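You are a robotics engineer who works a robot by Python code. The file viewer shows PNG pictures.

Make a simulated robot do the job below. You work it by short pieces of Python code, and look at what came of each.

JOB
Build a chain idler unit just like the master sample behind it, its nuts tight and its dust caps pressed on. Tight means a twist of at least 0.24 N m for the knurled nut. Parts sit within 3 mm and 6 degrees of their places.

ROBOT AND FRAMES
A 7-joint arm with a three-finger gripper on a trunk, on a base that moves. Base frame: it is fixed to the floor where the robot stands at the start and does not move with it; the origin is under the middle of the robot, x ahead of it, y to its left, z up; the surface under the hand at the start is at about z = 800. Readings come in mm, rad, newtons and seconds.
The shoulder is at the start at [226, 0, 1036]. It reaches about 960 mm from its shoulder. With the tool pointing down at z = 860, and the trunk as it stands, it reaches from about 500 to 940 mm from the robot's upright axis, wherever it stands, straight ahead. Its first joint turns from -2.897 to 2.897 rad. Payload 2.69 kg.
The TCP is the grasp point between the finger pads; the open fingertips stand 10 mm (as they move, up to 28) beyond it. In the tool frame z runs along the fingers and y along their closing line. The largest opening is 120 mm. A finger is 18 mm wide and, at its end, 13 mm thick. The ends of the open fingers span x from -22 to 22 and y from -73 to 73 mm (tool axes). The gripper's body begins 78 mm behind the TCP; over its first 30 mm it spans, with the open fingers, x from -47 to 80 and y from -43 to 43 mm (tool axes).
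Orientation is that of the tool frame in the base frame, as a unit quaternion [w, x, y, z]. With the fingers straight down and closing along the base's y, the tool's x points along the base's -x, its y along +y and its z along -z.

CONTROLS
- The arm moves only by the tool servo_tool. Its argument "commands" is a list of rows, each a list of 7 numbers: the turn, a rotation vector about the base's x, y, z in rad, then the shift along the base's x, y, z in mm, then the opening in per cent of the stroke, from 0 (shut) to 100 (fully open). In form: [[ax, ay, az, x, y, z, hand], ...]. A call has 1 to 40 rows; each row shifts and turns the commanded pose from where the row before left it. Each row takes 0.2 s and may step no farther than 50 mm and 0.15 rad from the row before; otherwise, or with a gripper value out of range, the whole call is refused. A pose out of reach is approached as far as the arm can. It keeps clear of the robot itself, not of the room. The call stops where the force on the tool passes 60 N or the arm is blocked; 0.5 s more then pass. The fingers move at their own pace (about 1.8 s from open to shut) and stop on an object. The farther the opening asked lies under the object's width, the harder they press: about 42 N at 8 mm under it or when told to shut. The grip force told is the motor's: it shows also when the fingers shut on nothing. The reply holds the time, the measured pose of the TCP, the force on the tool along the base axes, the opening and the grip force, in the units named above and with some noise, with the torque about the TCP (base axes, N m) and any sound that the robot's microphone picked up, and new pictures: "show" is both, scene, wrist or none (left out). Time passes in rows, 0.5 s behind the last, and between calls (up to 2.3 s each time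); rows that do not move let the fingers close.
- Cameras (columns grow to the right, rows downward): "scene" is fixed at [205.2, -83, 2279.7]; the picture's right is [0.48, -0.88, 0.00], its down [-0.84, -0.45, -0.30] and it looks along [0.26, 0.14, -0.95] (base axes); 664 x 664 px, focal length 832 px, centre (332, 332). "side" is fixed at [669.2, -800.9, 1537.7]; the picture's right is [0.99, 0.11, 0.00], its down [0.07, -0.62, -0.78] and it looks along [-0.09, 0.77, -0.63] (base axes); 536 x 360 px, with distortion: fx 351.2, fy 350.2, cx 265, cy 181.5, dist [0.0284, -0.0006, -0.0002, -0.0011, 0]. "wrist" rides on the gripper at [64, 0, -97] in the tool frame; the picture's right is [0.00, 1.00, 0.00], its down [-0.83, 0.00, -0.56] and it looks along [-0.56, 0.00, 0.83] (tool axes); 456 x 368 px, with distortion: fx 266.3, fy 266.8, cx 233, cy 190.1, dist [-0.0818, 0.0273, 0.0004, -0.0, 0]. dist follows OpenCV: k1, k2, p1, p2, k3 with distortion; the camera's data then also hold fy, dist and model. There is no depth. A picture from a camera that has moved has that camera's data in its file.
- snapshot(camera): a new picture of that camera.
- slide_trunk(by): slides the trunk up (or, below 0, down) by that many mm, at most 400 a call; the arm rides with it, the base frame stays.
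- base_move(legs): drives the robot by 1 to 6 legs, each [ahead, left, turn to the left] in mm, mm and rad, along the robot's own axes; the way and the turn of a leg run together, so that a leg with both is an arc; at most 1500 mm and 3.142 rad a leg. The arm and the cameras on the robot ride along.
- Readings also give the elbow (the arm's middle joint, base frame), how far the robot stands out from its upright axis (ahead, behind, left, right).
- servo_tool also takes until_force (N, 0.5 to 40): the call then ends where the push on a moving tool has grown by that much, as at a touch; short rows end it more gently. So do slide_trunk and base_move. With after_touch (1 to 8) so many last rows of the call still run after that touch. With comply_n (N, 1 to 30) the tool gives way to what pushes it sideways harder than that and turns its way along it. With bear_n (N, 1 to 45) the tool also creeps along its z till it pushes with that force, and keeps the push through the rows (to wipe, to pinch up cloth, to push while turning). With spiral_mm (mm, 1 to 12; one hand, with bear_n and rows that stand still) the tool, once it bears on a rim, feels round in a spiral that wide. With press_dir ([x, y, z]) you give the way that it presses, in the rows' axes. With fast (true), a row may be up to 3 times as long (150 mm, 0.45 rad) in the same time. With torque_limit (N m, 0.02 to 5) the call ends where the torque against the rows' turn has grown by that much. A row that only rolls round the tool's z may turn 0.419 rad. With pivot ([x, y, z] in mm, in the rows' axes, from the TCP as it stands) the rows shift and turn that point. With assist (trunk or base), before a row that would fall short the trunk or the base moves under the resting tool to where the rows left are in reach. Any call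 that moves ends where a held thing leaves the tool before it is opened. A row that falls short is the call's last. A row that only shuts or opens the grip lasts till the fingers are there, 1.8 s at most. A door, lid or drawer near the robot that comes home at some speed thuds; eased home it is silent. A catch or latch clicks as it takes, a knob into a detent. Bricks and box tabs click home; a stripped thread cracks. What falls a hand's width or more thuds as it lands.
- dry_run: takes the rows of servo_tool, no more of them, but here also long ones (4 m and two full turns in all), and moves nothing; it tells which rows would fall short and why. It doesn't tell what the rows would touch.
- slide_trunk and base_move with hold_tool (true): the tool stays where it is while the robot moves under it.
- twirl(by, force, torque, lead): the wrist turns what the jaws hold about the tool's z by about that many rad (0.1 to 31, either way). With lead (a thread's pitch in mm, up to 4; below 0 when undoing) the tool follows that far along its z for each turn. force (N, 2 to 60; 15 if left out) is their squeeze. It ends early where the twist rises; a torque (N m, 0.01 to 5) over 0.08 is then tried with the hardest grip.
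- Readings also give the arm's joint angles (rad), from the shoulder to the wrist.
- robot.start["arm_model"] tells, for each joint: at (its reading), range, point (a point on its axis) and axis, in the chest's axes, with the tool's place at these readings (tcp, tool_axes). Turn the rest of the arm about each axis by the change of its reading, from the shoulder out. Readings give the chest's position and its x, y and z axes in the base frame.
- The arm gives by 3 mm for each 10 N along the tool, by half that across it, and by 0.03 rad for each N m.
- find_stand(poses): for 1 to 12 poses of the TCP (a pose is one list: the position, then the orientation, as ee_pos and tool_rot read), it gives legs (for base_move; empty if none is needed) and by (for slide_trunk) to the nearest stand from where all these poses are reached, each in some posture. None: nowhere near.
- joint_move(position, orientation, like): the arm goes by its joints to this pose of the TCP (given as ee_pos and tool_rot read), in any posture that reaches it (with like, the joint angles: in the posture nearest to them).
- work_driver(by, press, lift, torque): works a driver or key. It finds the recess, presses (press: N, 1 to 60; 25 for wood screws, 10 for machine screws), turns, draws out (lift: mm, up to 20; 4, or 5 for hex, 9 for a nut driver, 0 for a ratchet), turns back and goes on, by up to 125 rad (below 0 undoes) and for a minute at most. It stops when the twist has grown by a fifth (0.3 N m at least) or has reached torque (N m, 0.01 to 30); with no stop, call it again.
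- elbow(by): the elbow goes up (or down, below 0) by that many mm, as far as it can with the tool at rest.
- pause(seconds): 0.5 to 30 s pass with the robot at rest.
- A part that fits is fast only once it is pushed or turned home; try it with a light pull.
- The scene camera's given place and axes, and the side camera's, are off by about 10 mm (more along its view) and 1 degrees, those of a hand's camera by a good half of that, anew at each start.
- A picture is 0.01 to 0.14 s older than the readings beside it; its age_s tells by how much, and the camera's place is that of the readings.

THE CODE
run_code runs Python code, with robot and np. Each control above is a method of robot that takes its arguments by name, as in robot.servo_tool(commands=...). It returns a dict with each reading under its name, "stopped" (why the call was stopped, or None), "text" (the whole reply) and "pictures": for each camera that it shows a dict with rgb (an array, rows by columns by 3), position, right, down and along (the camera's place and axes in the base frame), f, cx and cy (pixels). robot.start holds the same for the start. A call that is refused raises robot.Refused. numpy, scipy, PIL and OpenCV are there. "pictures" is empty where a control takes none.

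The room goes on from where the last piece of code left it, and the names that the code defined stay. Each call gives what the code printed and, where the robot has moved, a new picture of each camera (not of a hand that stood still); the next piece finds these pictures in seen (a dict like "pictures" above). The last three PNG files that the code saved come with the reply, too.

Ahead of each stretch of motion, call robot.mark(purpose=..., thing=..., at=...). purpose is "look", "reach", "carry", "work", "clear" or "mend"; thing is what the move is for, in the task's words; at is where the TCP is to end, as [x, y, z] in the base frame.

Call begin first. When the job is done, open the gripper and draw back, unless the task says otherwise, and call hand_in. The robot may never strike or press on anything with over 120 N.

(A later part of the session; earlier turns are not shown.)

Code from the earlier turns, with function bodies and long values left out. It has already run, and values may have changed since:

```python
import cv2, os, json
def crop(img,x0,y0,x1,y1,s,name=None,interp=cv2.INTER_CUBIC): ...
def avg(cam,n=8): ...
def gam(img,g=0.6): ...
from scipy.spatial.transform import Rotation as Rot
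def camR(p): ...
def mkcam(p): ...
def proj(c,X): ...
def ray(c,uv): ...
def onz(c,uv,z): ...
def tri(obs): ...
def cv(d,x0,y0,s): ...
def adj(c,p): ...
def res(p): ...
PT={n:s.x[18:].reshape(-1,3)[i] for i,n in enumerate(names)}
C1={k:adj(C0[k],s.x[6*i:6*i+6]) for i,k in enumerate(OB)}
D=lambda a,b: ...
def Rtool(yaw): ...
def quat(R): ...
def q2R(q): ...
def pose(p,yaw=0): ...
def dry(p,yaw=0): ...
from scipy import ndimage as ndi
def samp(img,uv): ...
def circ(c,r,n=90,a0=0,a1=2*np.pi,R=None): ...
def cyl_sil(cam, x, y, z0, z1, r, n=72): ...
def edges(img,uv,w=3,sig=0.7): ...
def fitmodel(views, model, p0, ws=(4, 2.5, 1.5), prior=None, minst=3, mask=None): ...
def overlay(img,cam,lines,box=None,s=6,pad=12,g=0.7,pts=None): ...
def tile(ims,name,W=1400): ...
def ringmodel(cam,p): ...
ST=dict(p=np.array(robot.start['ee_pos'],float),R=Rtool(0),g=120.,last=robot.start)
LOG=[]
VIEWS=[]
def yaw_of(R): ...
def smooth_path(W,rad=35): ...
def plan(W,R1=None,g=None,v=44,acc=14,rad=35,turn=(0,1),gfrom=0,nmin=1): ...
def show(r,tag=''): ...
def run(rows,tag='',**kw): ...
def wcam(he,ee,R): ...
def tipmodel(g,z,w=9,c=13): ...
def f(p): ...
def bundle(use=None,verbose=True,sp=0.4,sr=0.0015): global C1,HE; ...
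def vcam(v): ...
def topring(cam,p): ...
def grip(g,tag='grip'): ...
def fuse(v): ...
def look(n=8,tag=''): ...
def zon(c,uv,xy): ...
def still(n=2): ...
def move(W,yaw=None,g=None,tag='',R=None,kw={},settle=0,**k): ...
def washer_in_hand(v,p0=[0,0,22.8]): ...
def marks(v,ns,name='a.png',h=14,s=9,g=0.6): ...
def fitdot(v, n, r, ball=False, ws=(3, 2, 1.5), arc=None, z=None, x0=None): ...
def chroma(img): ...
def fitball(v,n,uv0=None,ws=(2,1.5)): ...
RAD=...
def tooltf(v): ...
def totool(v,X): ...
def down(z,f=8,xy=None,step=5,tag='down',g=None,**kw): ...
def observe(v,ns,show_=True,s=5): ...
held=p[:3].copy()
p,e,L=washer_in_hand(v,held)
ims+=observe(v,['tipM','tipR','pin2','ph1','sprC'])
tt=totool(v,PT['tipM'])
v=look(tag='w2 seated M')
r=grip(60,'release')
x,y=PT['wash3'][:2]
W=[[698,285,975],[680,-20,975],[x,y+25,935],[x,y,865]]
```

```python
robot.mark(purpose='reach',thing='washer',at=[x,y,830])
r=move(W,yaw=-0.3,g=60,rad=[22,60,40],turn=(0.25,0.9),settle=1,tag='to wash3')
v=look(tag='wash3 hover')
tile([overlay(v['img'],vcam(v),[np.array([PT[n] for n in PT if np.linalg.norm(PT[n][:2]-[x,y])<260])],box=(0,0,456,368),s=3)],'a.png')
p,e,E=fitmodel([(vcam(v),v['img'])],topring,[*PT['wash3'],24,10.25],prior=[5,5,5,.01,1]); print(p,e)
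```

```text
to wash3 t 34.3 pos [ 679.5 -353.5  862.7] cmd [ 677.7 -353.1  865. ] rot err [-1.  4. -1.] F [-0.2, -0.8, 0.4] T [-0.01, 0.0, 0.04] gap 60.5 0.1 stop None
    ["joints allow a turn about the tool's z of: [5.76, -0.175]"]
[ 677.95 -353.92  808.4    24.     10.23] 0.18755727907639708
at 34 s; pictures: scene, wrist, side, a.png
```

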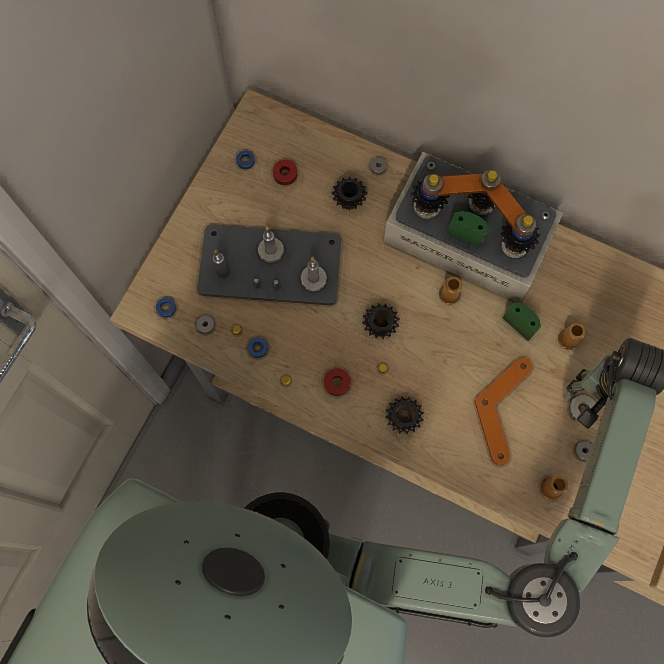

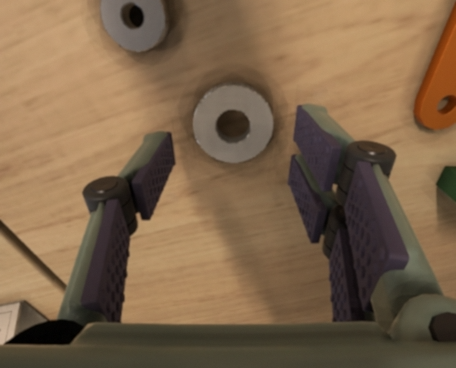

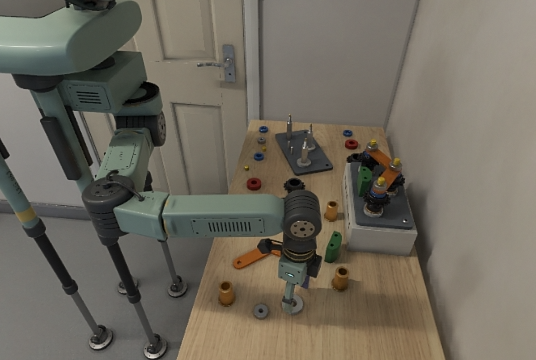

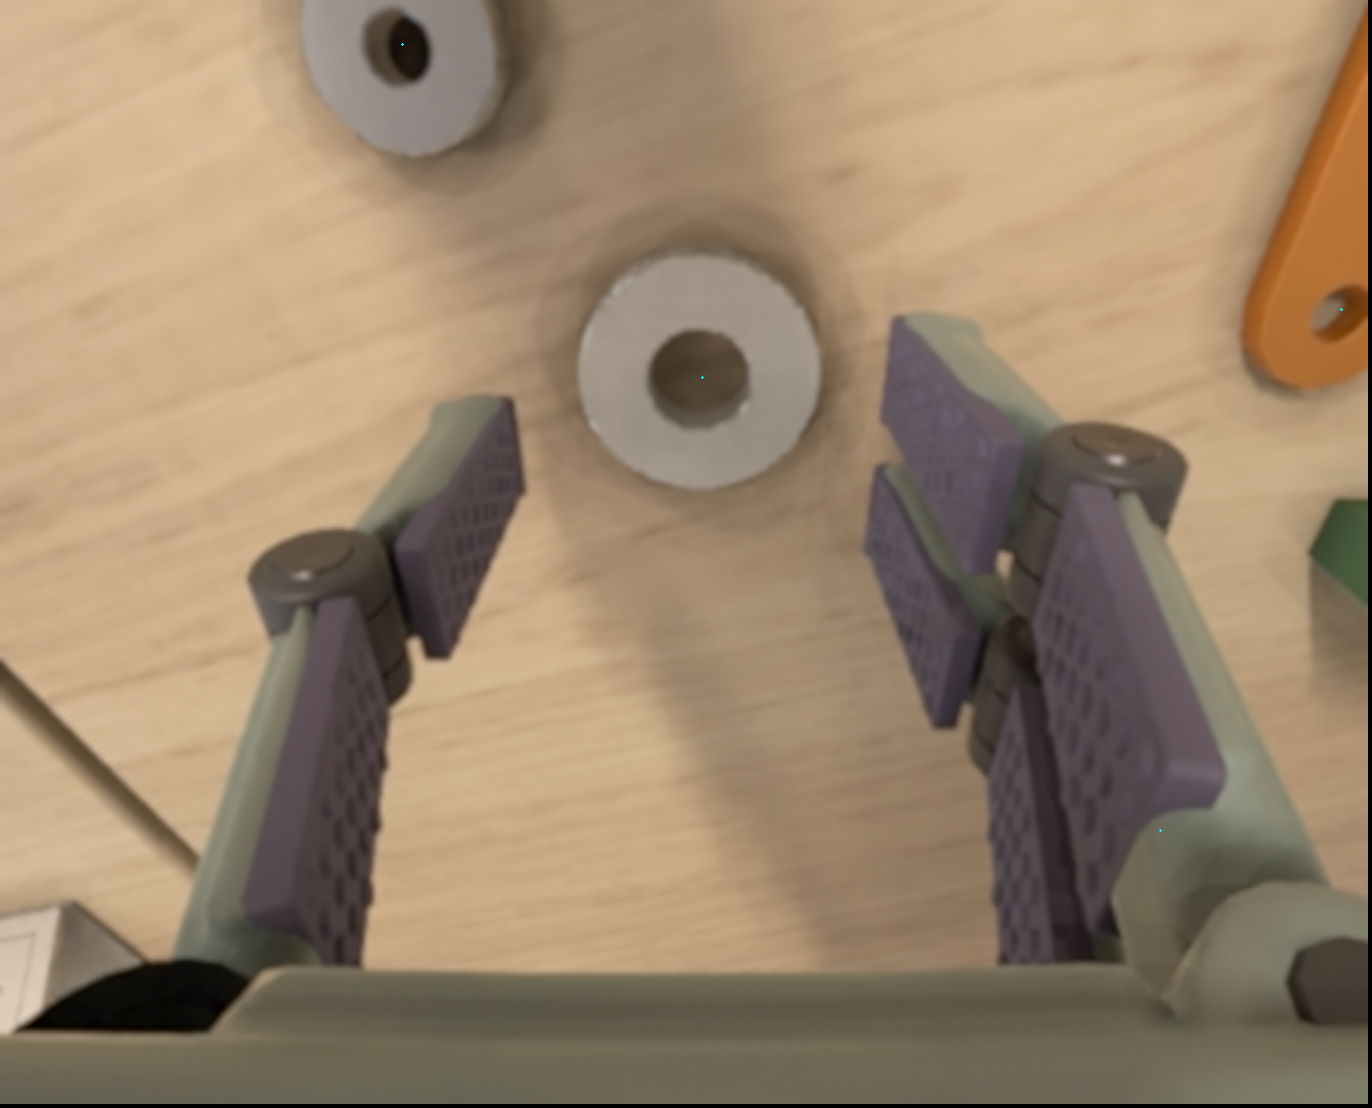

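```python
for t,r_ in LOG: print(t,r_['chest position'],r_['trunk travel left (down, up)'],r_['joint angles'])
ims=observe(v,['wash3','nutC'])
t,Rm=tooltf(v); d=np.array([678,-353.9])-t[:2]
r=move([[*(ST['p'][:2]+d*0.7),831.3]],tag='down',settle=1,acc=9)
v=look(tag='wash3 at'); p,e,E=fitmodel([(HE,v['img'])],topring,[0,0,22.5,24,10.25],prior=[5,5,5,.01,1]); print(p,e,v['ee'])
```

```text
to wash2 [126.0, 0.2, 1034.9] [-613.0, 0.0] [1.206, 1.808, -1.426, 1.99, -1.293, 1.606, -2.337]
down wash2 [126.0, 0.2, 1034.9] [-613.0, 0.0] [1.201, 1.735, -1.539, 2.009, -1.408, 1.531, -2.334]
down [125.9, 0.2, 1034.9] [-613.0, 0.0] [1.196, 1.71, -1.578, 2.011, -1.445, 1.506, -2.33]
grip [126.0, 0.2, 1034.9] [-613.0, 0.0] [1.196, 1.71, -1.578, 2.011, -1.447, 1.506, -2.33]
carry [126.0, 0.2, 1035.1] [-613.0, 0.0] [0.703, 1.955, -1.41, 1.792, -1.159, 1.634, -2.007]
over R [126.0, 0.1, 1035.1] [-613.0, 0.0] [0.539, 1.932, -1.485, 1.752, -1.199, 1.587, -1.909]
thread R [126.0, 0.2, 1035.1] [-613.0, 0.0] [0.536, 1.895, -1.527, 1.78, -1.243, 1.546, -1.895]
down [125.5, -0.1, 1035.3] [-613.0, 0.0] [0.524, 1.801, -1.644, 1.82, -1.36, 1.445, -1.868]
release [126.0, 0.2, 1035.1] [-613.0, 1.0] [0.524, 1.801, -1.644, 1.824, -1.361, 1.445, -1.864]
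rise [126.0, 0.2, 1035.1] [-613.0, 1.0] [0.534, 1.927, -1.477, 1.744, -1.203, 1.597, -1.911]
to wash1 [126.2, 1.0, 1036.6] [-613.0, 1.0] [0.784, 1.726, -1.637, 1.669, -1.422, 1.492, -2.267]
grip [126.2, 1.0, 1036.6] [-613.0, 1.0] [0.784, 1.723, -1.639, 1.67, -1.424, 1.489, -2.267]
to M [126.2, 1.0, 1036.6] [-613.0, 1.0] [0.257, 1.909, -1.531, 1.52, -1.232, 1.627, -1.862]
thread M [126.3, -0.5, 1036.9] [-613.0, 1.0] [0.26, 1.878, -1.587, 1.557, -1.262, 1.56, -1.848]
down [126.1, -0.6, 1037.0] [-613.0, 1.0] [0.253, 1.784, -1.677, 1.595, -1.356, 1.463, -1.822]
release [126.2, -0.4, 1036.9] [-613.0, 1.0] [0.253, 1.782, -1.679, 1.597, -1.36, 1.459, -1.82]
to wash3 [126.2, -0.5, 1037.3] [-613.0, 1.0] [1.407, 1.669, -1.52, 1.484, -1.478, 1.634, -2.759]
wash3 r 10.3 e 0.11 d [ 0.53 -0.96] | nutC r 5.57 e 0.12 d [ 0.2  -1.31] | 
down t 35.5 pos [ 677.6 -354.5  830. ] cmd [ 677.  -352.9  831.3] rot err [-1.  4. -1.] F [0.3, 0.6, -0.1] T [-0.03, -0.01, -0.02] gap 60.5 0.0 stop None
    ["joints allow a turn about the tool's z of: [5.76, -0.175]"]
[-0.33  0.91 22.09 24.   10.33] 0.20188275580160145 [ 677.48 -354.51  830.39]
at 36 s; pictures: scene, wrist, side
```

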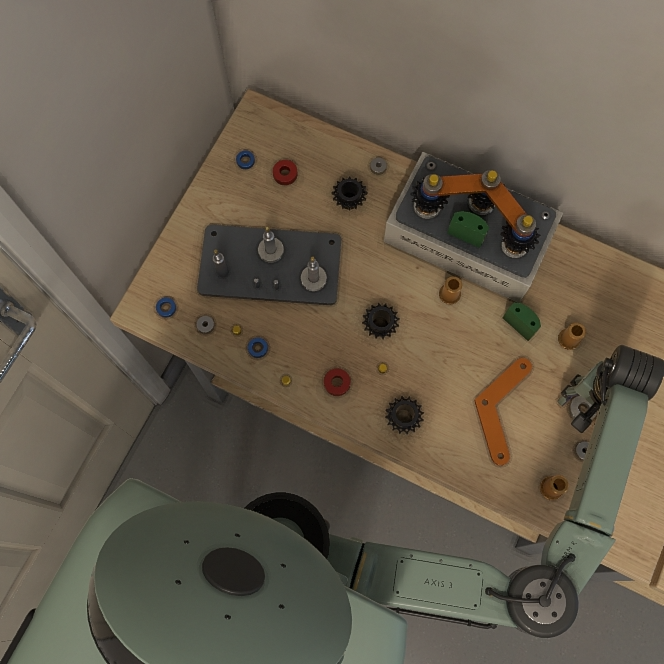

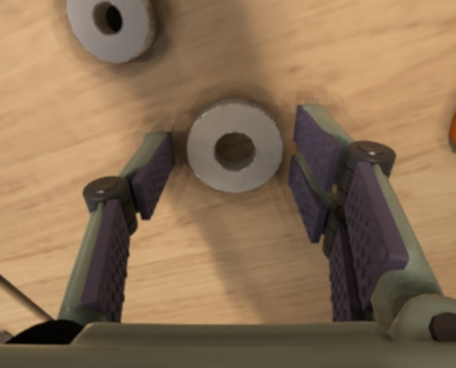

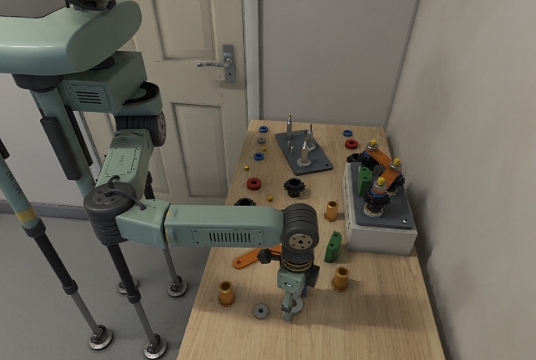

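```python
ims=observe(v,['wash3','nutC'])
r=grip(39)
v=look(tag='wash3 gripped'); p,e,E=fitmodel([(HE,v['img'])],topring,[0,0,22.5,24,10.25],prior=[5,5,5,.01,1]); print(p,e)
assert 42<r['finger_gap']<48
held=p[:3].copy()
x,y=PT['tipL'][:2]
robot.mark(purpose='carry',thing='washer',at=[x,y,842])
tx,ty=x+held[0],y-held[1]+1.2
r=move([[677,-353,905],[650,0,980],[tx,ty,985],[tx,ty,952]],yaw=0,tag='to L',settle=1,rad=[45,60,20],turn=(0.1,0.8))
v=look(tag='w3 over L')
p,e,L=washer_in_hand(v,held); print(p,e)
tile([overlay(v['img'],vcam(v),[np.array([PT[n] for n in PT if np.linalg.norm(PT[n][:2]-[x,y])<300])],box=(0,0,456,368),s=3)],'a.png')
```

```text
wash3 r 10.37 e 0.18 d [ 0.48 -0.69] | nutC r 5.72 e 0.17 d [-0.11 -1.26] | 
grip t 36.7 pos [ 677.5 -354.6  830.3] cmd [ 677.  -352.9  831.3] rot err [-1.  4. -1.] F [-0.1, -0.5, -0.5] T [0.03, -0.01, 0.01] gap 46.4 31.3 stop None
    ['mean force: [0.29, -0.07, 0.21]', "joints allow a turn about the tool's z of: [5.76, -0.175]"]
[-0.69  0.66 21.64 24.   10.18] 0.20571047226745376
to L t 41.4 pos [619.6 344.  950.7] cmd [619.8 345.8 952. ] rot err [2. 2. 4.] F [-0.1, 1.0, -0.8] T [-0.03, 0.01, 0.01] gap 46.4 30.7 stop None
    ["joints allow a turn about the tool's z of: [4.712, -1.396]"]
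[-0.85  0.54 22.01] 0.11181261689171083
at 41 s; pictures: scene, wrist, side, a.png
```

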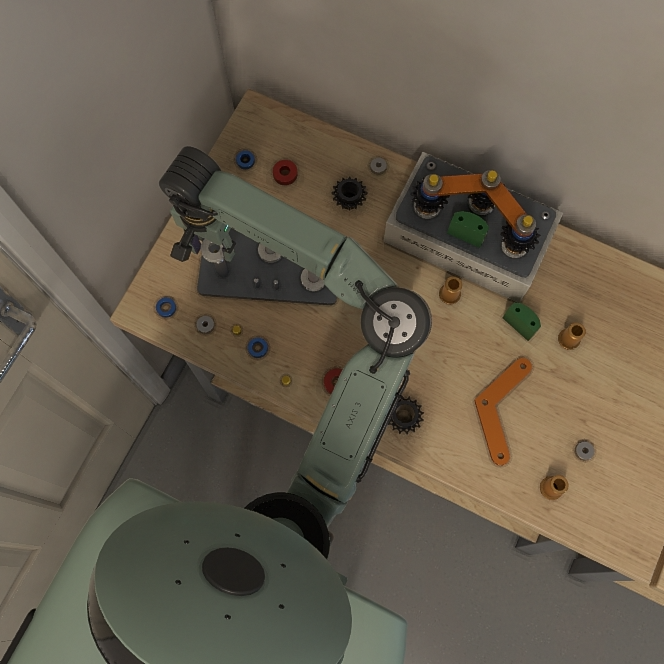

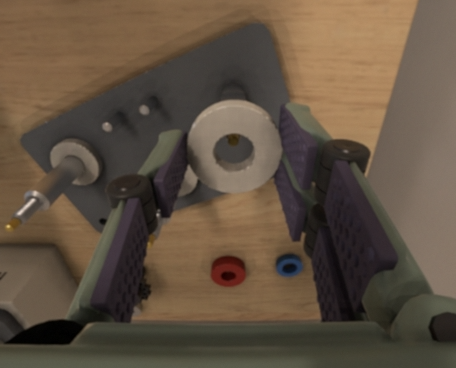

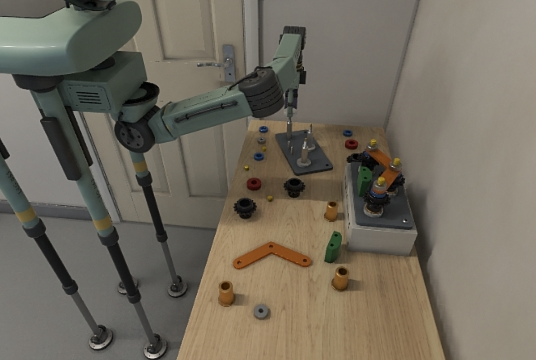

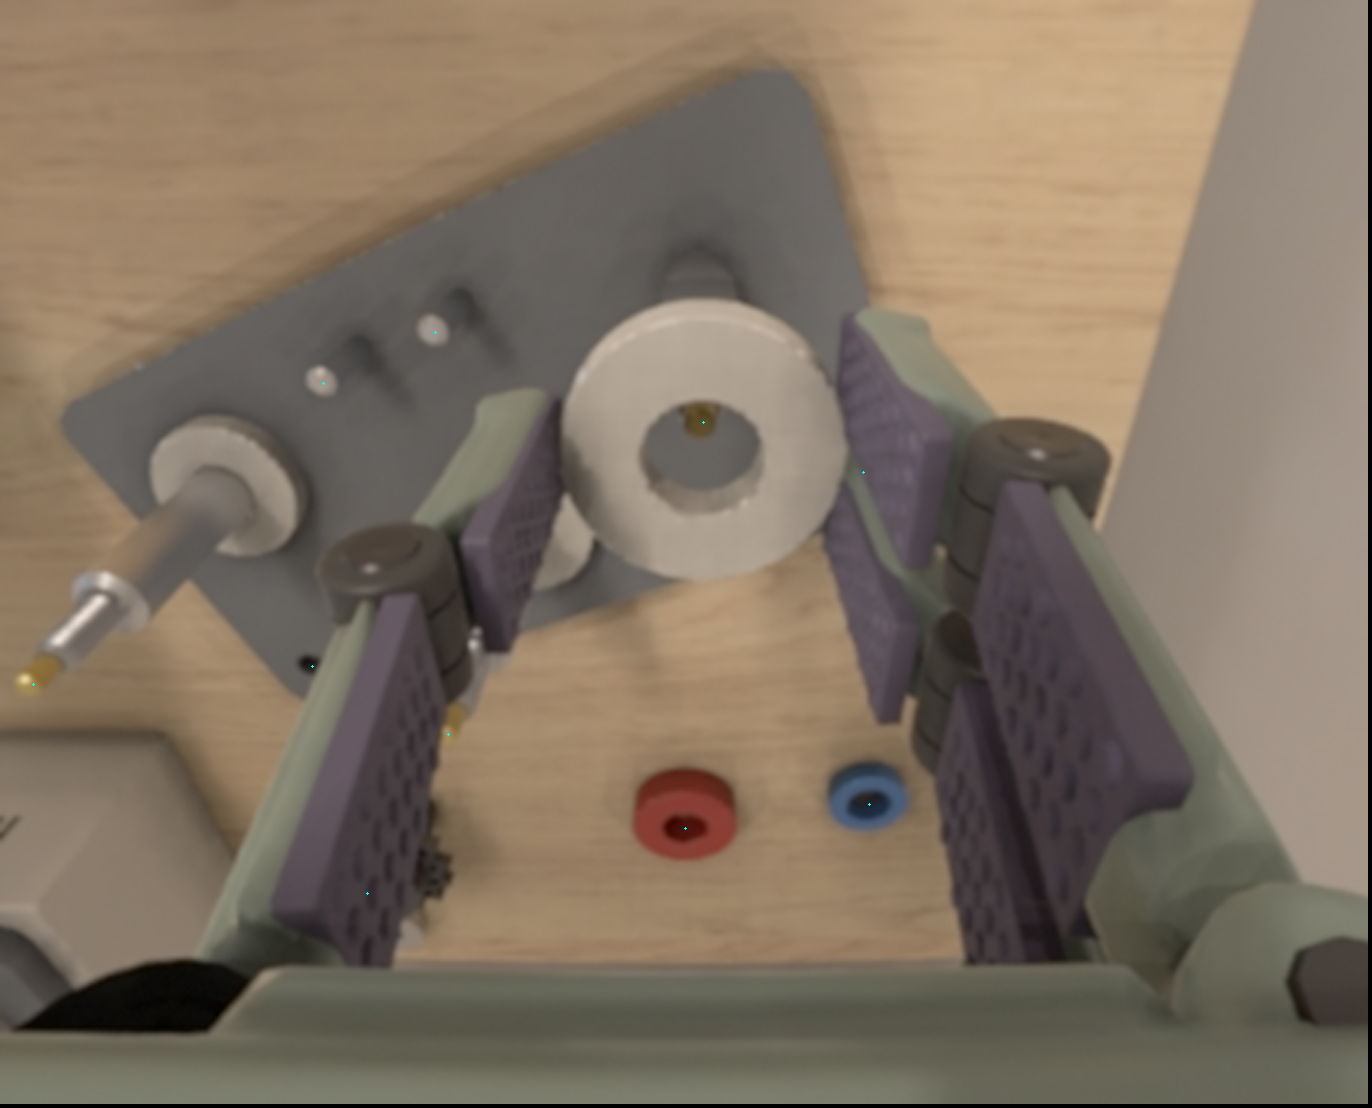

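```python
ims=observe(v,['tipL','tipR','pin1','pin2','red1','blue1'])
bundle(verbose=False)
tt=totool(v,PT['tipL']); print('tipL',PT['tipL'],'in tool',tt,'held',p,tooltf(v)[0])
tile(ims,'a.png')
d=v['R']@np.r_[tt[:2]-p[:2],0]; print(d)
if np.linalg.norm(d)<2.5:
    r=down(841.3,6,xy=ST['p'][:2]+d[:2]*0.8+[0,-0.3])
```

```text
tipL r 2.62 e 0.02 d [-0.17 -0.59] | tipR r 3.17 e 0.08 d [-1.65  0.1 ] | pin1 r 3.77 e 0.09 d [-0.69 -0.44] | pin2 r 3.9 e 0.09 d [-0.69 -0.46] | red1 r 9.82 e 0.07 d [0.13 0.08] | blue1 r 9.78 e 0.05 d [ 0.79 -0.09] | 
tipL [620.61 345.05 913.67] in tool [-0.31  0.29 36.58] held [-0.85  0.54 22.01] [620.4  344.72 950.25]
[-0.54 -0.25  0.  ]
down t 46.3 pos [620.1 344.3 842.9] cmd [619.4 345.3 841.3] rot err [ 2. -0.  4.] F [0.3, -0.7, 3.5] T [-0.07, -0.02, 0.03] gap 46.4 30.7 stop None
    ["joints allow a turn about the tool's z of: [4.712, -1.396]"]
at 46 s; pictures: scene, wrist, side, a.png
```

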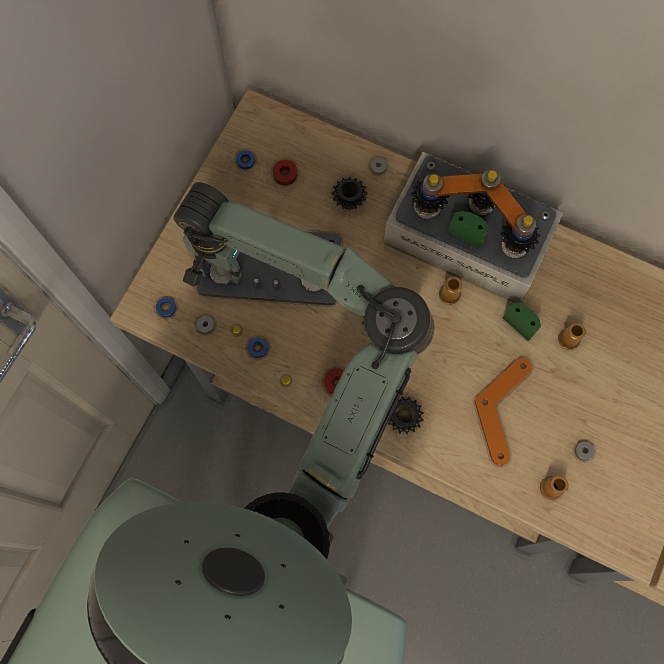

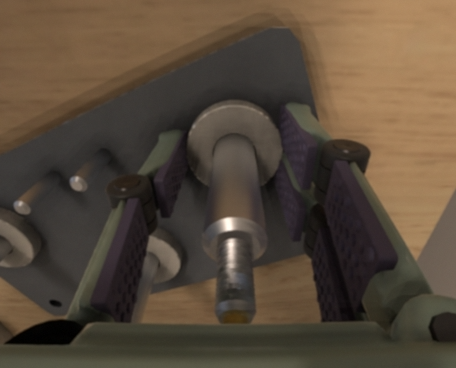

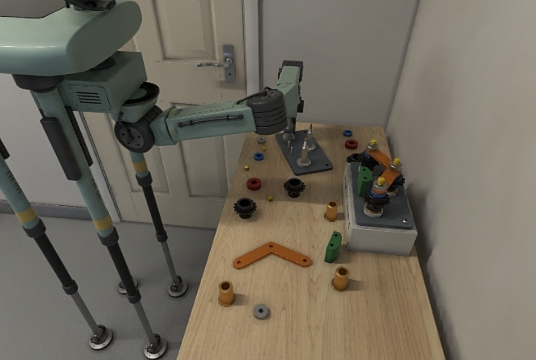

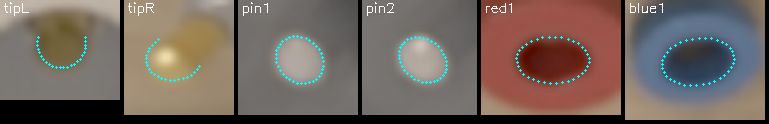

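```python
S1={c:avg(c,6) for c in ['scene','side']}
def ortho(cam,img,x0,x1,y0,y1,z,s=6,g=0.7,grid=10):
    # top view: base +x up, +y left
    xs=np.arange(x1,x0,-1/s); ys=np.arange(y1,y0,-1/s)
    X,Y=np.meshgrid(xs,ys,indexing='ij'); uv=proj(cam,np.stack([X,Y,np.full_like(X,z)],-1))
    o=np.stack([ndi.map_coordinates(img[...,k],[uv[...,1]-.5,uv[...,0]-.5],order=3) for k in range(3)],-1)
    o=gam(np.clip(o,0,255),g).copy()
    for x in np.arange(np.ceil(x0/grid)*grid,x1,grid):
        for y in np.arange(np.ceil(y0/grid)*grid,y1,grid):
            cv2.circle(o,(int((y1-y)*s),int((x1-x)*s)),1,(0,255,255),-1)
        cv2.putText(o,str(int(x)),(0,int((x1-x)*s)),0,0.35,(255,255,255),1)
    for y in np.arange(np.ceil(y0/grid/2)*grid*2,y1,grid*2): cv2.putText(o,str(int(y)),(int((y1-y)*s)-12,10),0,0.35,(255,255,255),1)
    return o
tile([ortho(C1['scene'],S1['scene']['f32'],735,830,-240,-130,854),ortho(C1['scene'],S1['scene']['f32'],735,830,-240,-130,801),ortho(vcam(VIEWS[0]),VIEWS[0]['img'],735,830,-240,-130,854),ortho(vcam(VIEWS[2]),VIEWS[2]['img'],735,830,-240,-130,801)],'a.png')
tile([ortho(C1['scene'],S1['scene']['f32'],790,900,-190,-100,890,s=5),ortho(C1['side'],S1['side']['f32'],790,900,-190,-100,890,s=5),ortho(C1['scene'],S1['scene']['f32'],815,885,-80,10,956.5,s=5)],'b.png')
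print(PT['g1'],PT['g2'],PT['pin1'],PT['pin2'])
```

```text
[ 778.59 -173.5   853.75] [ 766.84 -208.37  853.78] [624.85 274.85 841.11] [638.24 241.31 841.08]
at 46 s; pictures: a.png, b.png
```

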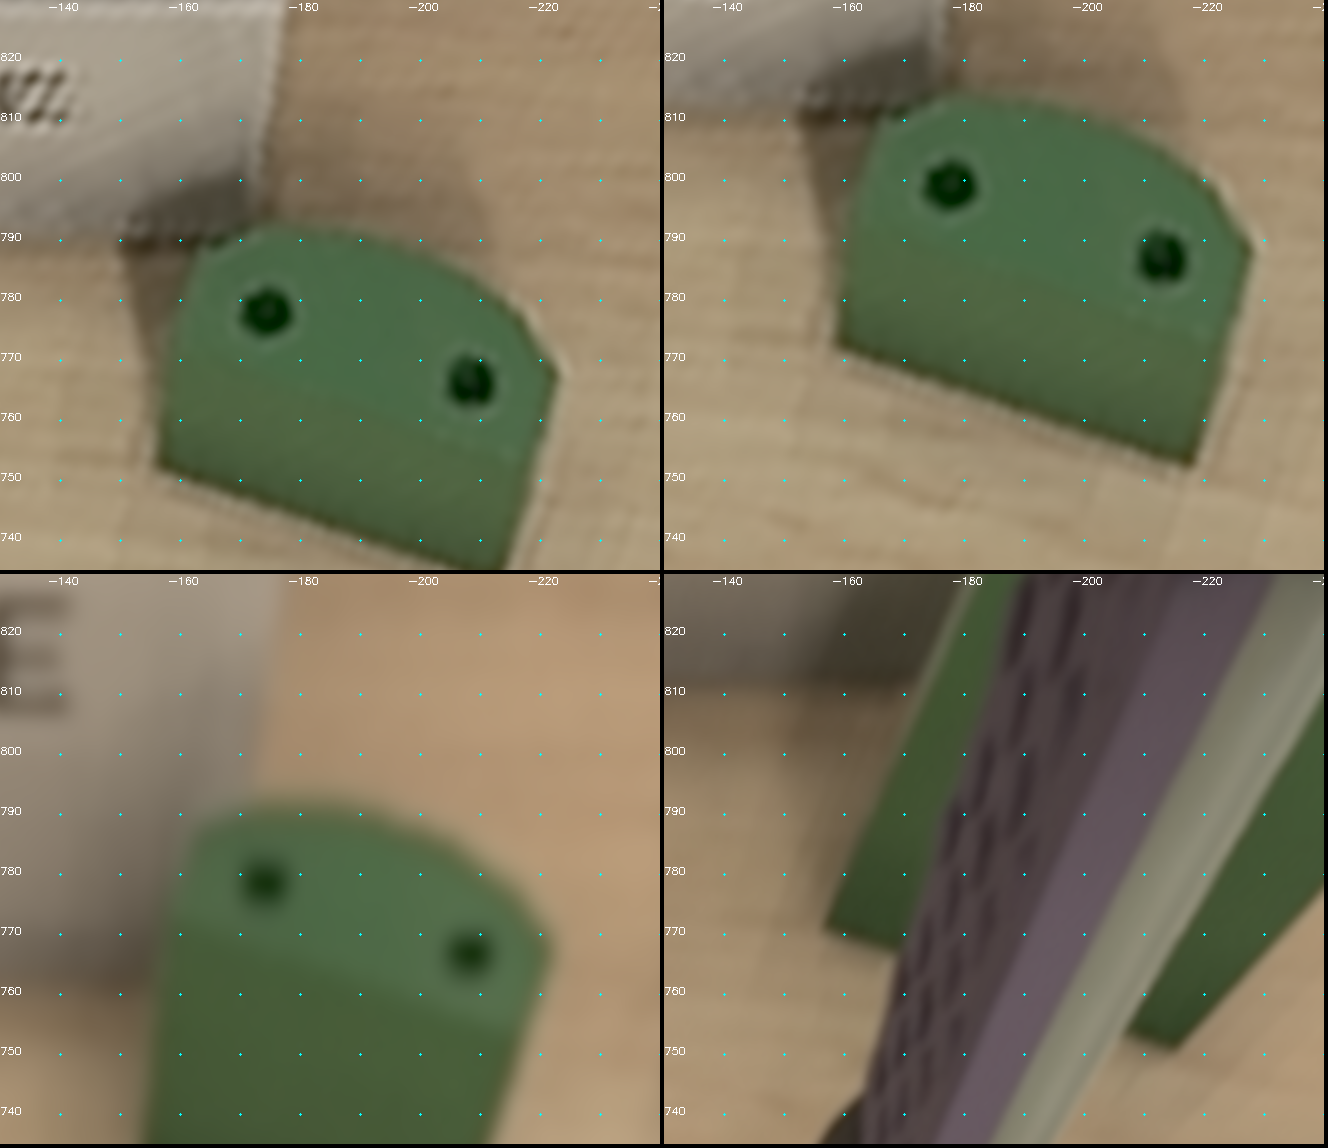

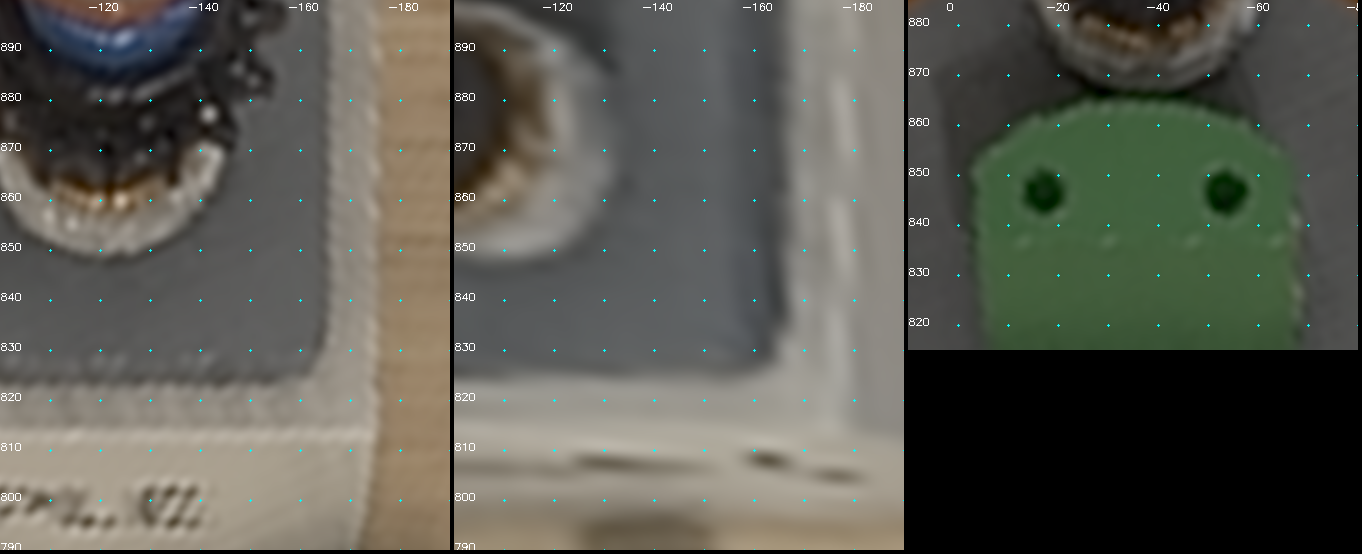

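```python
robot.mark(purpose='clear',thing='washer',at=[620,345,965])
r=grip(60,'release')
gl=(PT['g1']-PT['g2'])[:2]; gl/=np.linalg.norm(gl); gt=np.array([gl[1],-gl[0]])
gy=np.arctan2(gl[1],gl[0])-np.pi/2; print(np.degrees(gy))
gc=(PT['g1']+PT['g2'])[:2]/2+5*gt-2.5*gl; print(gc)
W=[[620,345,975],[720,-60,978],[*gc,965],[*gc,926]]
rows=plan(W,Rtool(gy-np.pi/2),38,rad=[22,60,25],turn=(0.2,0.9),gfrom=0.25); t=robot.dry_run(commands=rows)['text']; print(len(rows),t)
assert 'every row' in t
robot.mark(purpose='reach',thing='chain guide',at=[*gc,862])
r=run(rows+[[0,0,0,0,0,0,38/1.2]],'to guide')
v=look(tag='guide hover')
tile([overlay(v['img'],vcam(v),[np.array([PT[n] for n in PT if np.linalg.norm(PT[n][:2]-gc)<300]),np.linspace([812,-176,890],[812,-100,890],20),np.linspace([812,-176,890],[900,-176,890],20)],box=(0,0,456,368),s=3)],'a.png')
```

```text
release t 47.0 pos [619.8 344.8 840.8] cmd [619.4 345.3 841.3] rot err [ 2. -0.  4.] F [0.0, 0.0, 0.4] T [-0.02, 0.05, 0.03] gap 60.2 0.6 stop None
    ['mean force: [0.21, -0.29, 1.09]', "joints allow a turn about the tool's z of: [4.712, -1.396]"]
-18.617799306139748
[ 776.66 -194.9 ]
23 every row is in reach
to guide t 52.0 pos [ 775.4 -196.7  924.4] cmd [ 776.7 -194.9  926. ] rot err [-3.  5.  1.] F [1.0, 0.8, -1.1] T [0.01, 0.0, 0.02] gap 38.1 0.0 stop None
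    ["joints allow a turn about the tool's z of: [4.014, -2.094]"]
Traceback (most recent call last):
  File "code33", line 13, in <module>
    tile([overlay(v['img'],vcam(v),[np.array([PT[n] for n in PT if np.linalg.norm(PT[n][:2]-gc)<300]),np.linspace([812,-176,890],[812,-100,890],20),np.linspace([812,-176,890],[900,-176,890],20)],box=(0,0,456,368),s=3)],'a.png')
          ~~~~~~~^^^^^^^^^^^^^^^^^^^^^^^^^^^^^^^^^^^^^^^^^^^^^^^^^^^^^^^^^^^^^^^^^^^^^^^^^^^^^^^^^^^^^^^^^^^^^^^^^^^^^^^^^^^^^^^^^^^^^^^^^^^^^^^^^^^^^^^^^^^^^^^^^^^^^^^^^^^^^^^^^^^^^^^^^^^^^^^^^^^^^^^^^^^^^^^^^^^^^^^^
  File "code8", line 56, in overlay
    for q in (u-box[:2])*s-0.5: cv2.circle(c,(int(round(q[0])),int(round(q[1]))),1,(0,255,255),-1)
                                ~~~~~~~~~~^^^^^^^^^^^^^^^^^^^^^^^^^^^^^^^^^^^^^^^^^^^^^^^^^^^^^^^^
cv2.error: OpenCV(4.12.0) :-1: error: (-5:Bad argument) in function 'circle'
> Overload resolution failed:
>  - Can't parse 'center'. Sequence item with index 0 has a wrong type
>  - Can't parse 'center'. Sequence item with index 0 has a wrong type
at 52 s; pictures: scene, wrist, side
```

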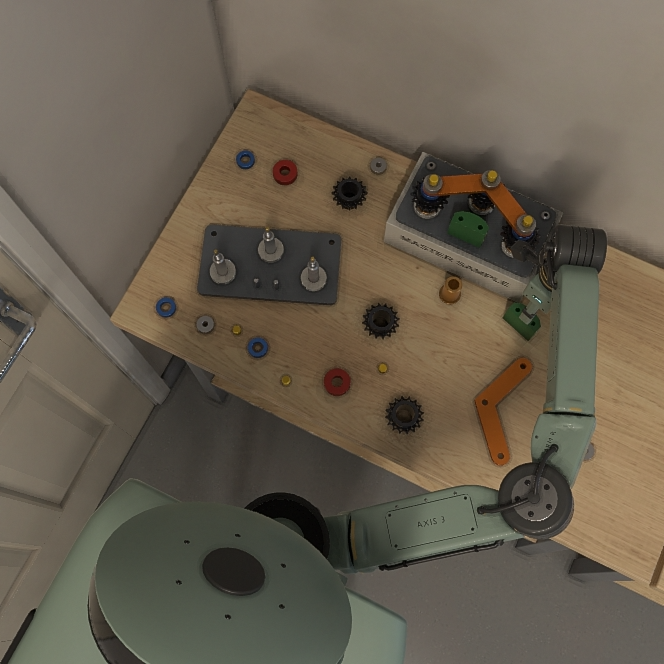

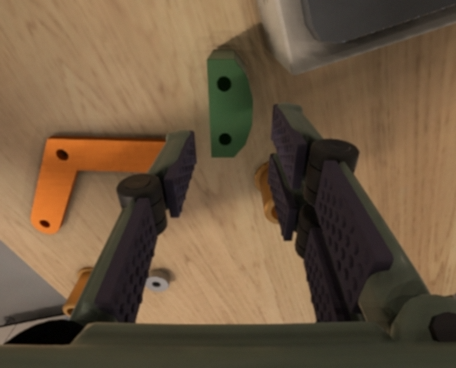

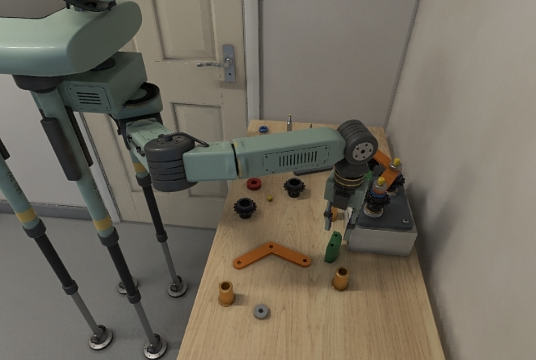

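```python
_ov=overlay
def overlay(img,cam,lines,box=None,**k):
    out=[]
    for L in lines:
        L=np.asarray(L,float); q=(L-cam['t'])@cam['R'].T
        ok=(q[:,2]>1)&(np.hypot(q[:,0],q[:,1])<1.4*q[:,2])
        if ok.any(): out.append(L[ok])
    return _ov(img,cam,out,box=box,**k)
RAD.update(g1=4.5,g2=4.5,nutA=5.5,nutB=5.5,nutC=5.5,ph1=5.25,ph2=5.25)
ims=observe(v,['g1','g2','br2','br1','nutC'])
VIEWS[1]['obs'].pop('g1',None); VIEWS[0]['obs'].pop('nutA',None)
bundle()
print(totool(v,PT['g1']),totool(v,PT['g2']),PT['g1'],PT['g2'])
fp=lambda z:np.vstack([np.linspace([23,19,z],[23,39,z],8),np.linspace([23,39,z],[-23,39,z],12)])
t,Rm=tooltf(v)
tile([overlay(v['img'],vcam(v),[np.linspace([812,-176,890],[812,-100,890],20),np.linspace([812,-176,890],[900,-176,890],20),fp(t[2]-890)@Rm.T+t],box=(170,0,380,180),s=6)]+ims,'a.png')
```

```text
g1 r 4.28 e 0.08 d [-0.45 -0.32] | g2 r 4.19 e 0.02 d [-0.41  0.27] | br2 r 5.46 e 0.09 d [-0.57  0.27] | br1 r 5.18 e 0.07 d [-1.12  0.12] | nutC r 4.7 e 0.02 d [-0.41  0.12] | 
rms 0.47 he [-2.15  4.04 -6.18] [ 57.31   0.48 -98.4 ] sd [1.43 1.25 0.95] [0.34 0.22 0.72] tip [ 8.62 12.95  0.92] [(120.0, np.float64(10.0)), (62.1, np.float64(25.9))]
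start [0.13 0.27 0.21] [-0.09  0.22  0.44] {}
wash2 high [-0.22  0.17 -0.43] [ 0.15 -0.62 -0.19] {}
wash2 low [-0.28  0.06 -0.06] [-0.07 -0.1   0.06] {}
w1 carry [-0.24 -0.53  0.46] [ 0.03 -0.04 -0.43] {}
w1 over R [-0.49 -1.   -0.58] [ 0.13 -0.35  0.34] {}
w1 thread R [ 0.71 -0.21  0.15] [-0.06  0.17  0.28] {}
w1 seated R [ 0.21  0.23 -0.52] [-0.57 -0.   -0.07] {}
after w1 [-0.23  0.46 -0.27] [-0.15  0.08 -0.07] {}
wash1 at [-0.11  0.02  0.2 ] [0.27 0.07 0.1 ] {}
w2 over M [0.22 0.19 0.62] [-0.13  0.04  0.25] {}
w2 thread M [-0.15 -0.03 -0.18] [-0.08 -0.33 -0.25] {}
wash3 hover [ 0.19  0.08 -0.15] [-0.12  0.32 -0.01] {}
wash3 at [ 0.09 -0.18 -0.19] [ 0.1   0.11 -0.24] {}
w3 over L [-0.69  0.3   0.98] [ 0.45  0.33 -0.02] {'tipR': [0.0, 0.8]}
guide hover [-0.07 -0.61  0.19] [ 0.1  -0.15 -0.09] {}
[22.26 -5.19 70.54] [-13.92  -5.35  70.65] [ 778.3  -173.93  853.97] [ 766.66 -208.19  853.96]
at 52 s; pictures: a.png
```

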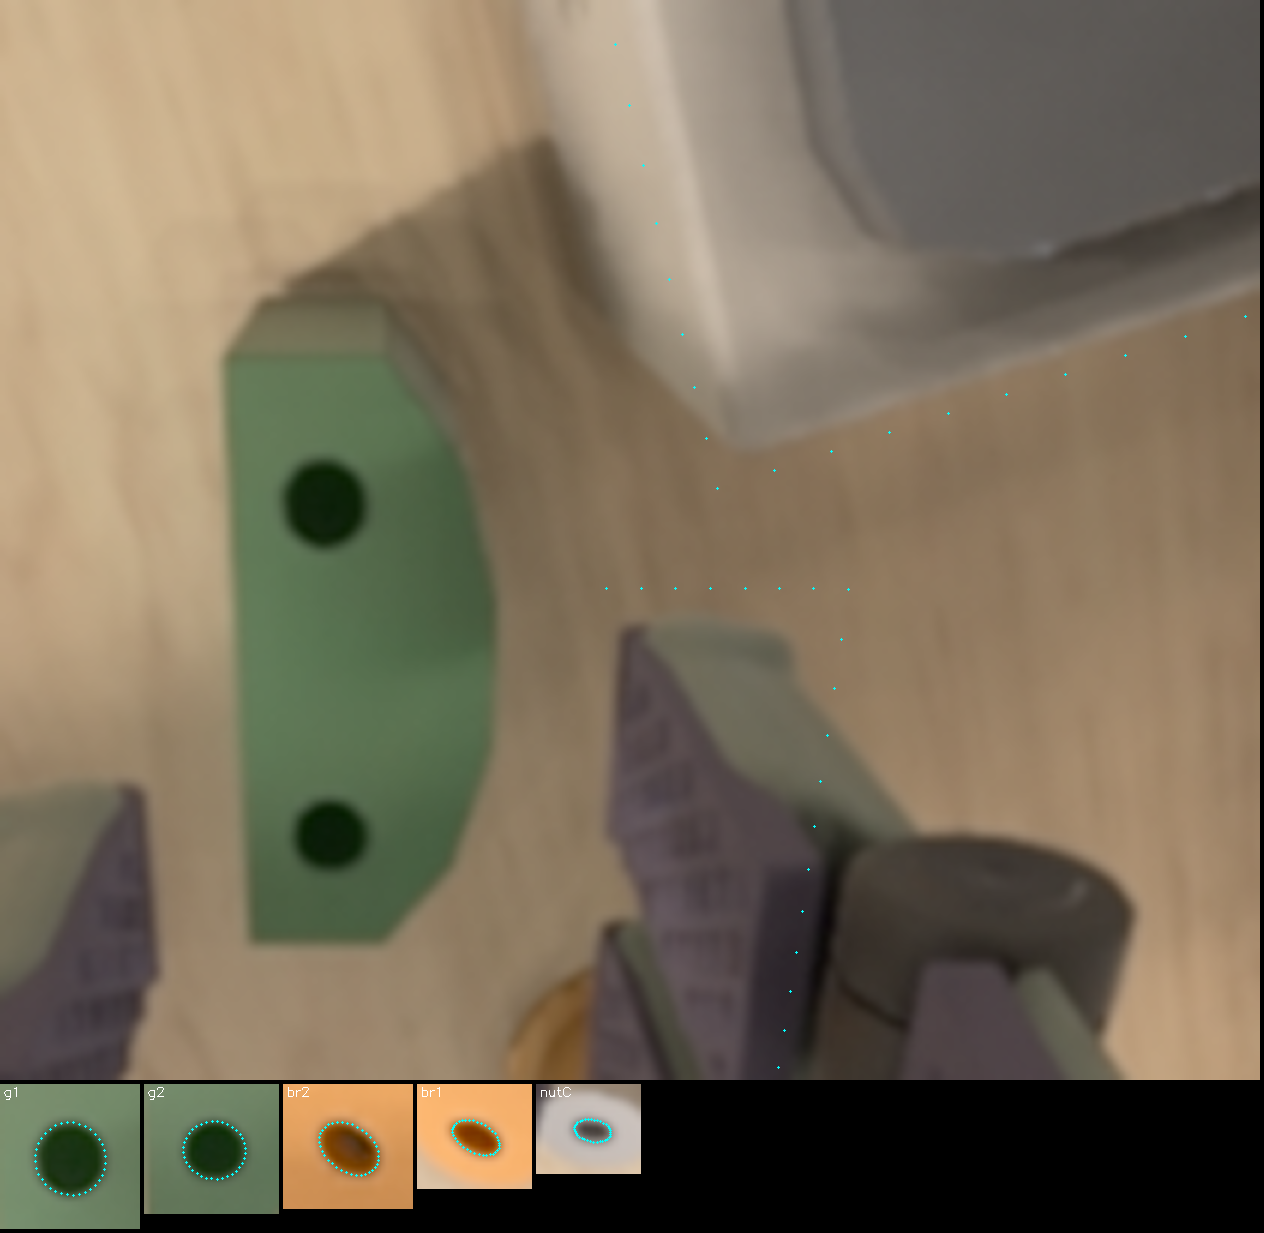

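```python
c=vcam(v)
for X in [(224,357),(386,353),(458,445),(496,600),(492,740),(453,862),(385,941),(251,941)]:
    print(totool(v,onz(c,np.array([170+X[0]/6,X[1]/6]),854)).round(1),end=' ')
gm=totool(v,(PT['g1']+PT['g2'])/2); t,Rm=tooltf(v)
d=Rm@np.array([gm[0]-0.5,gm[1]+4.7,0]); print(d)
r=move([[*(ST['p'][:2]+d[:2]*0.8),905],[*(ST['p'][:2]+d[:2]*0.8),860]],tag='down guide',settle=1,acc=9,v=25)
v=look(tag='guide at')
ims=observe(v,['g1','g2'])
print([totool(v,onz(vcam(v),v['obs'][n],854)) for n in ('g1','g2')])
```

```text
[ 36.3 -14.6  70.5] [36.5  1.1 70.5] [28.   8.3 70.5] [12.5 12.5 70.5] [-2.7 12.5 70.6] [-17.1   8.5  70.6] [-27.1   0.7  70.6] [-27.  -15.1  70.7] [ 0.62  3.66 -0.01]
down guide t 53.5 pos [ 776.4 -192.1  861.2] cmd [ 777.2 -192.   860. ] rot err [-5.  4.  1.] F [0.3, -0.5, 0.4] T [0.02, -0.02, -0.04] gap 38.1 0.1 stop None
    ["joints allow a turn about the tool's z of: [4.014, -2.094]"]
g1 r 4.41 e 0.1 d [-0.87  0.41] | g2 r 4.27 e 0.09 d [-0.98  0.35] | 
[array([17.08, -4.97,  7.12]), array([-19.17,  -5.21,   7.28])]
at 53 s; pictures: scene, wrist, side
```

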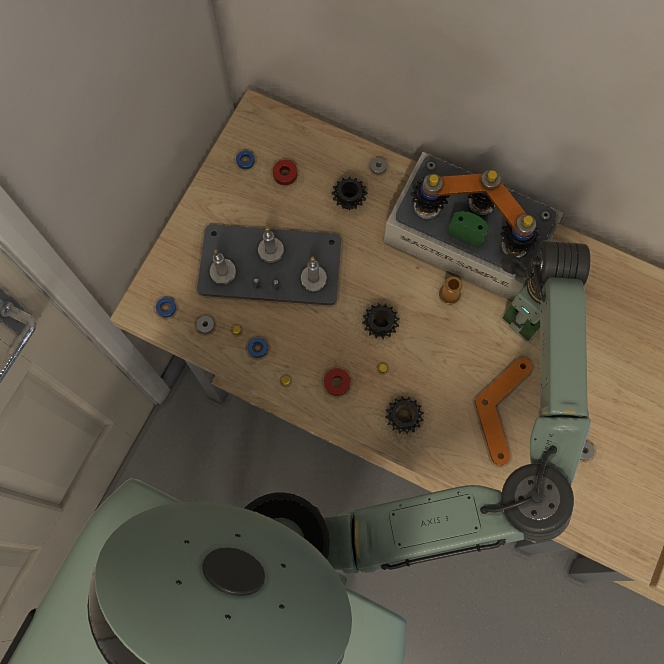

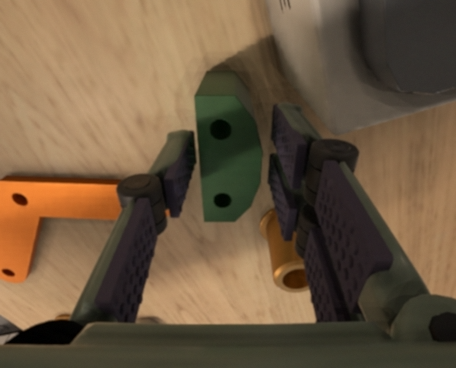

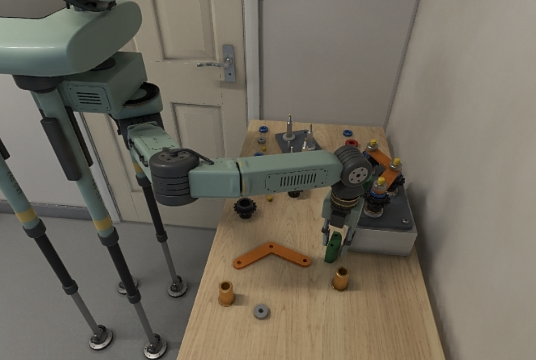

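```python
t,Rm=tooltf(v); d=Rm@np.array([0,-0.8,0])
r=run([[0,0,0,d[0],d[1],0,38/1.2],[0,0,0,0,0,0,18/1.2]],'grip guide')
v=look(tag='guide gripped')
def guide_model(cam,p):
    x,y,z,a,rx,ry,rr=p; R=Rot.from_rotvec([rx,ry,0]).as_matrix()@Rot.from_euler('z',a).as_matrix(); c=np.array([x,y,z])
    f=lambda P:np.asarray(P,float)@R.T+c
    ln=lambda a,b,n=14:f(np.linspace(a,b,n))
    return [f(circ([18.1,0,0],rr,36)),f(circ([-18.1,0,0],rr,36)),ln([29,-9.6,0],[12,-9.6,0]),ln([-12,-9.6,0],[-29,-9.6,0]),ln([-31.7,-8,0],[-31.7,4,0]),ln([31.7,-8,53],[31.7,4,53])]
gp,e,E=fitmodel([(HE,v['img'])],guide_model,[-1,-4,7.2,0,0,0,4.35],prior=[3,3,1,.05,.002,.02,.3],ws=(3,2,1.5)); print(gp[:3],gp[3:6]*1000,gp[6],e)
tile([overlay(v['img'],HE,guide_model(0,gp),box=(160,50,310,240),s=6)],'a.png')
```

```text
grip guide t 54.5 pos [ 776.  -192.4  860.3] cmd [ 776.4 -191.7  860. ] rot err [-5.  4.  1.] F [0.2, 0.4, 0.6] T [0.0, -0.05, 0.0] gap 27.8 38.4 stop None
    ["joints allow a turn about the tool's z of: [4.014, -2.094]"]
[-0.3  -4.32  6.25] [ 4.01  0.7  -6.33] 4.388330354919722 0.12286743719521595
at 55 s; pictures: scene, wrist, side, a.png
```

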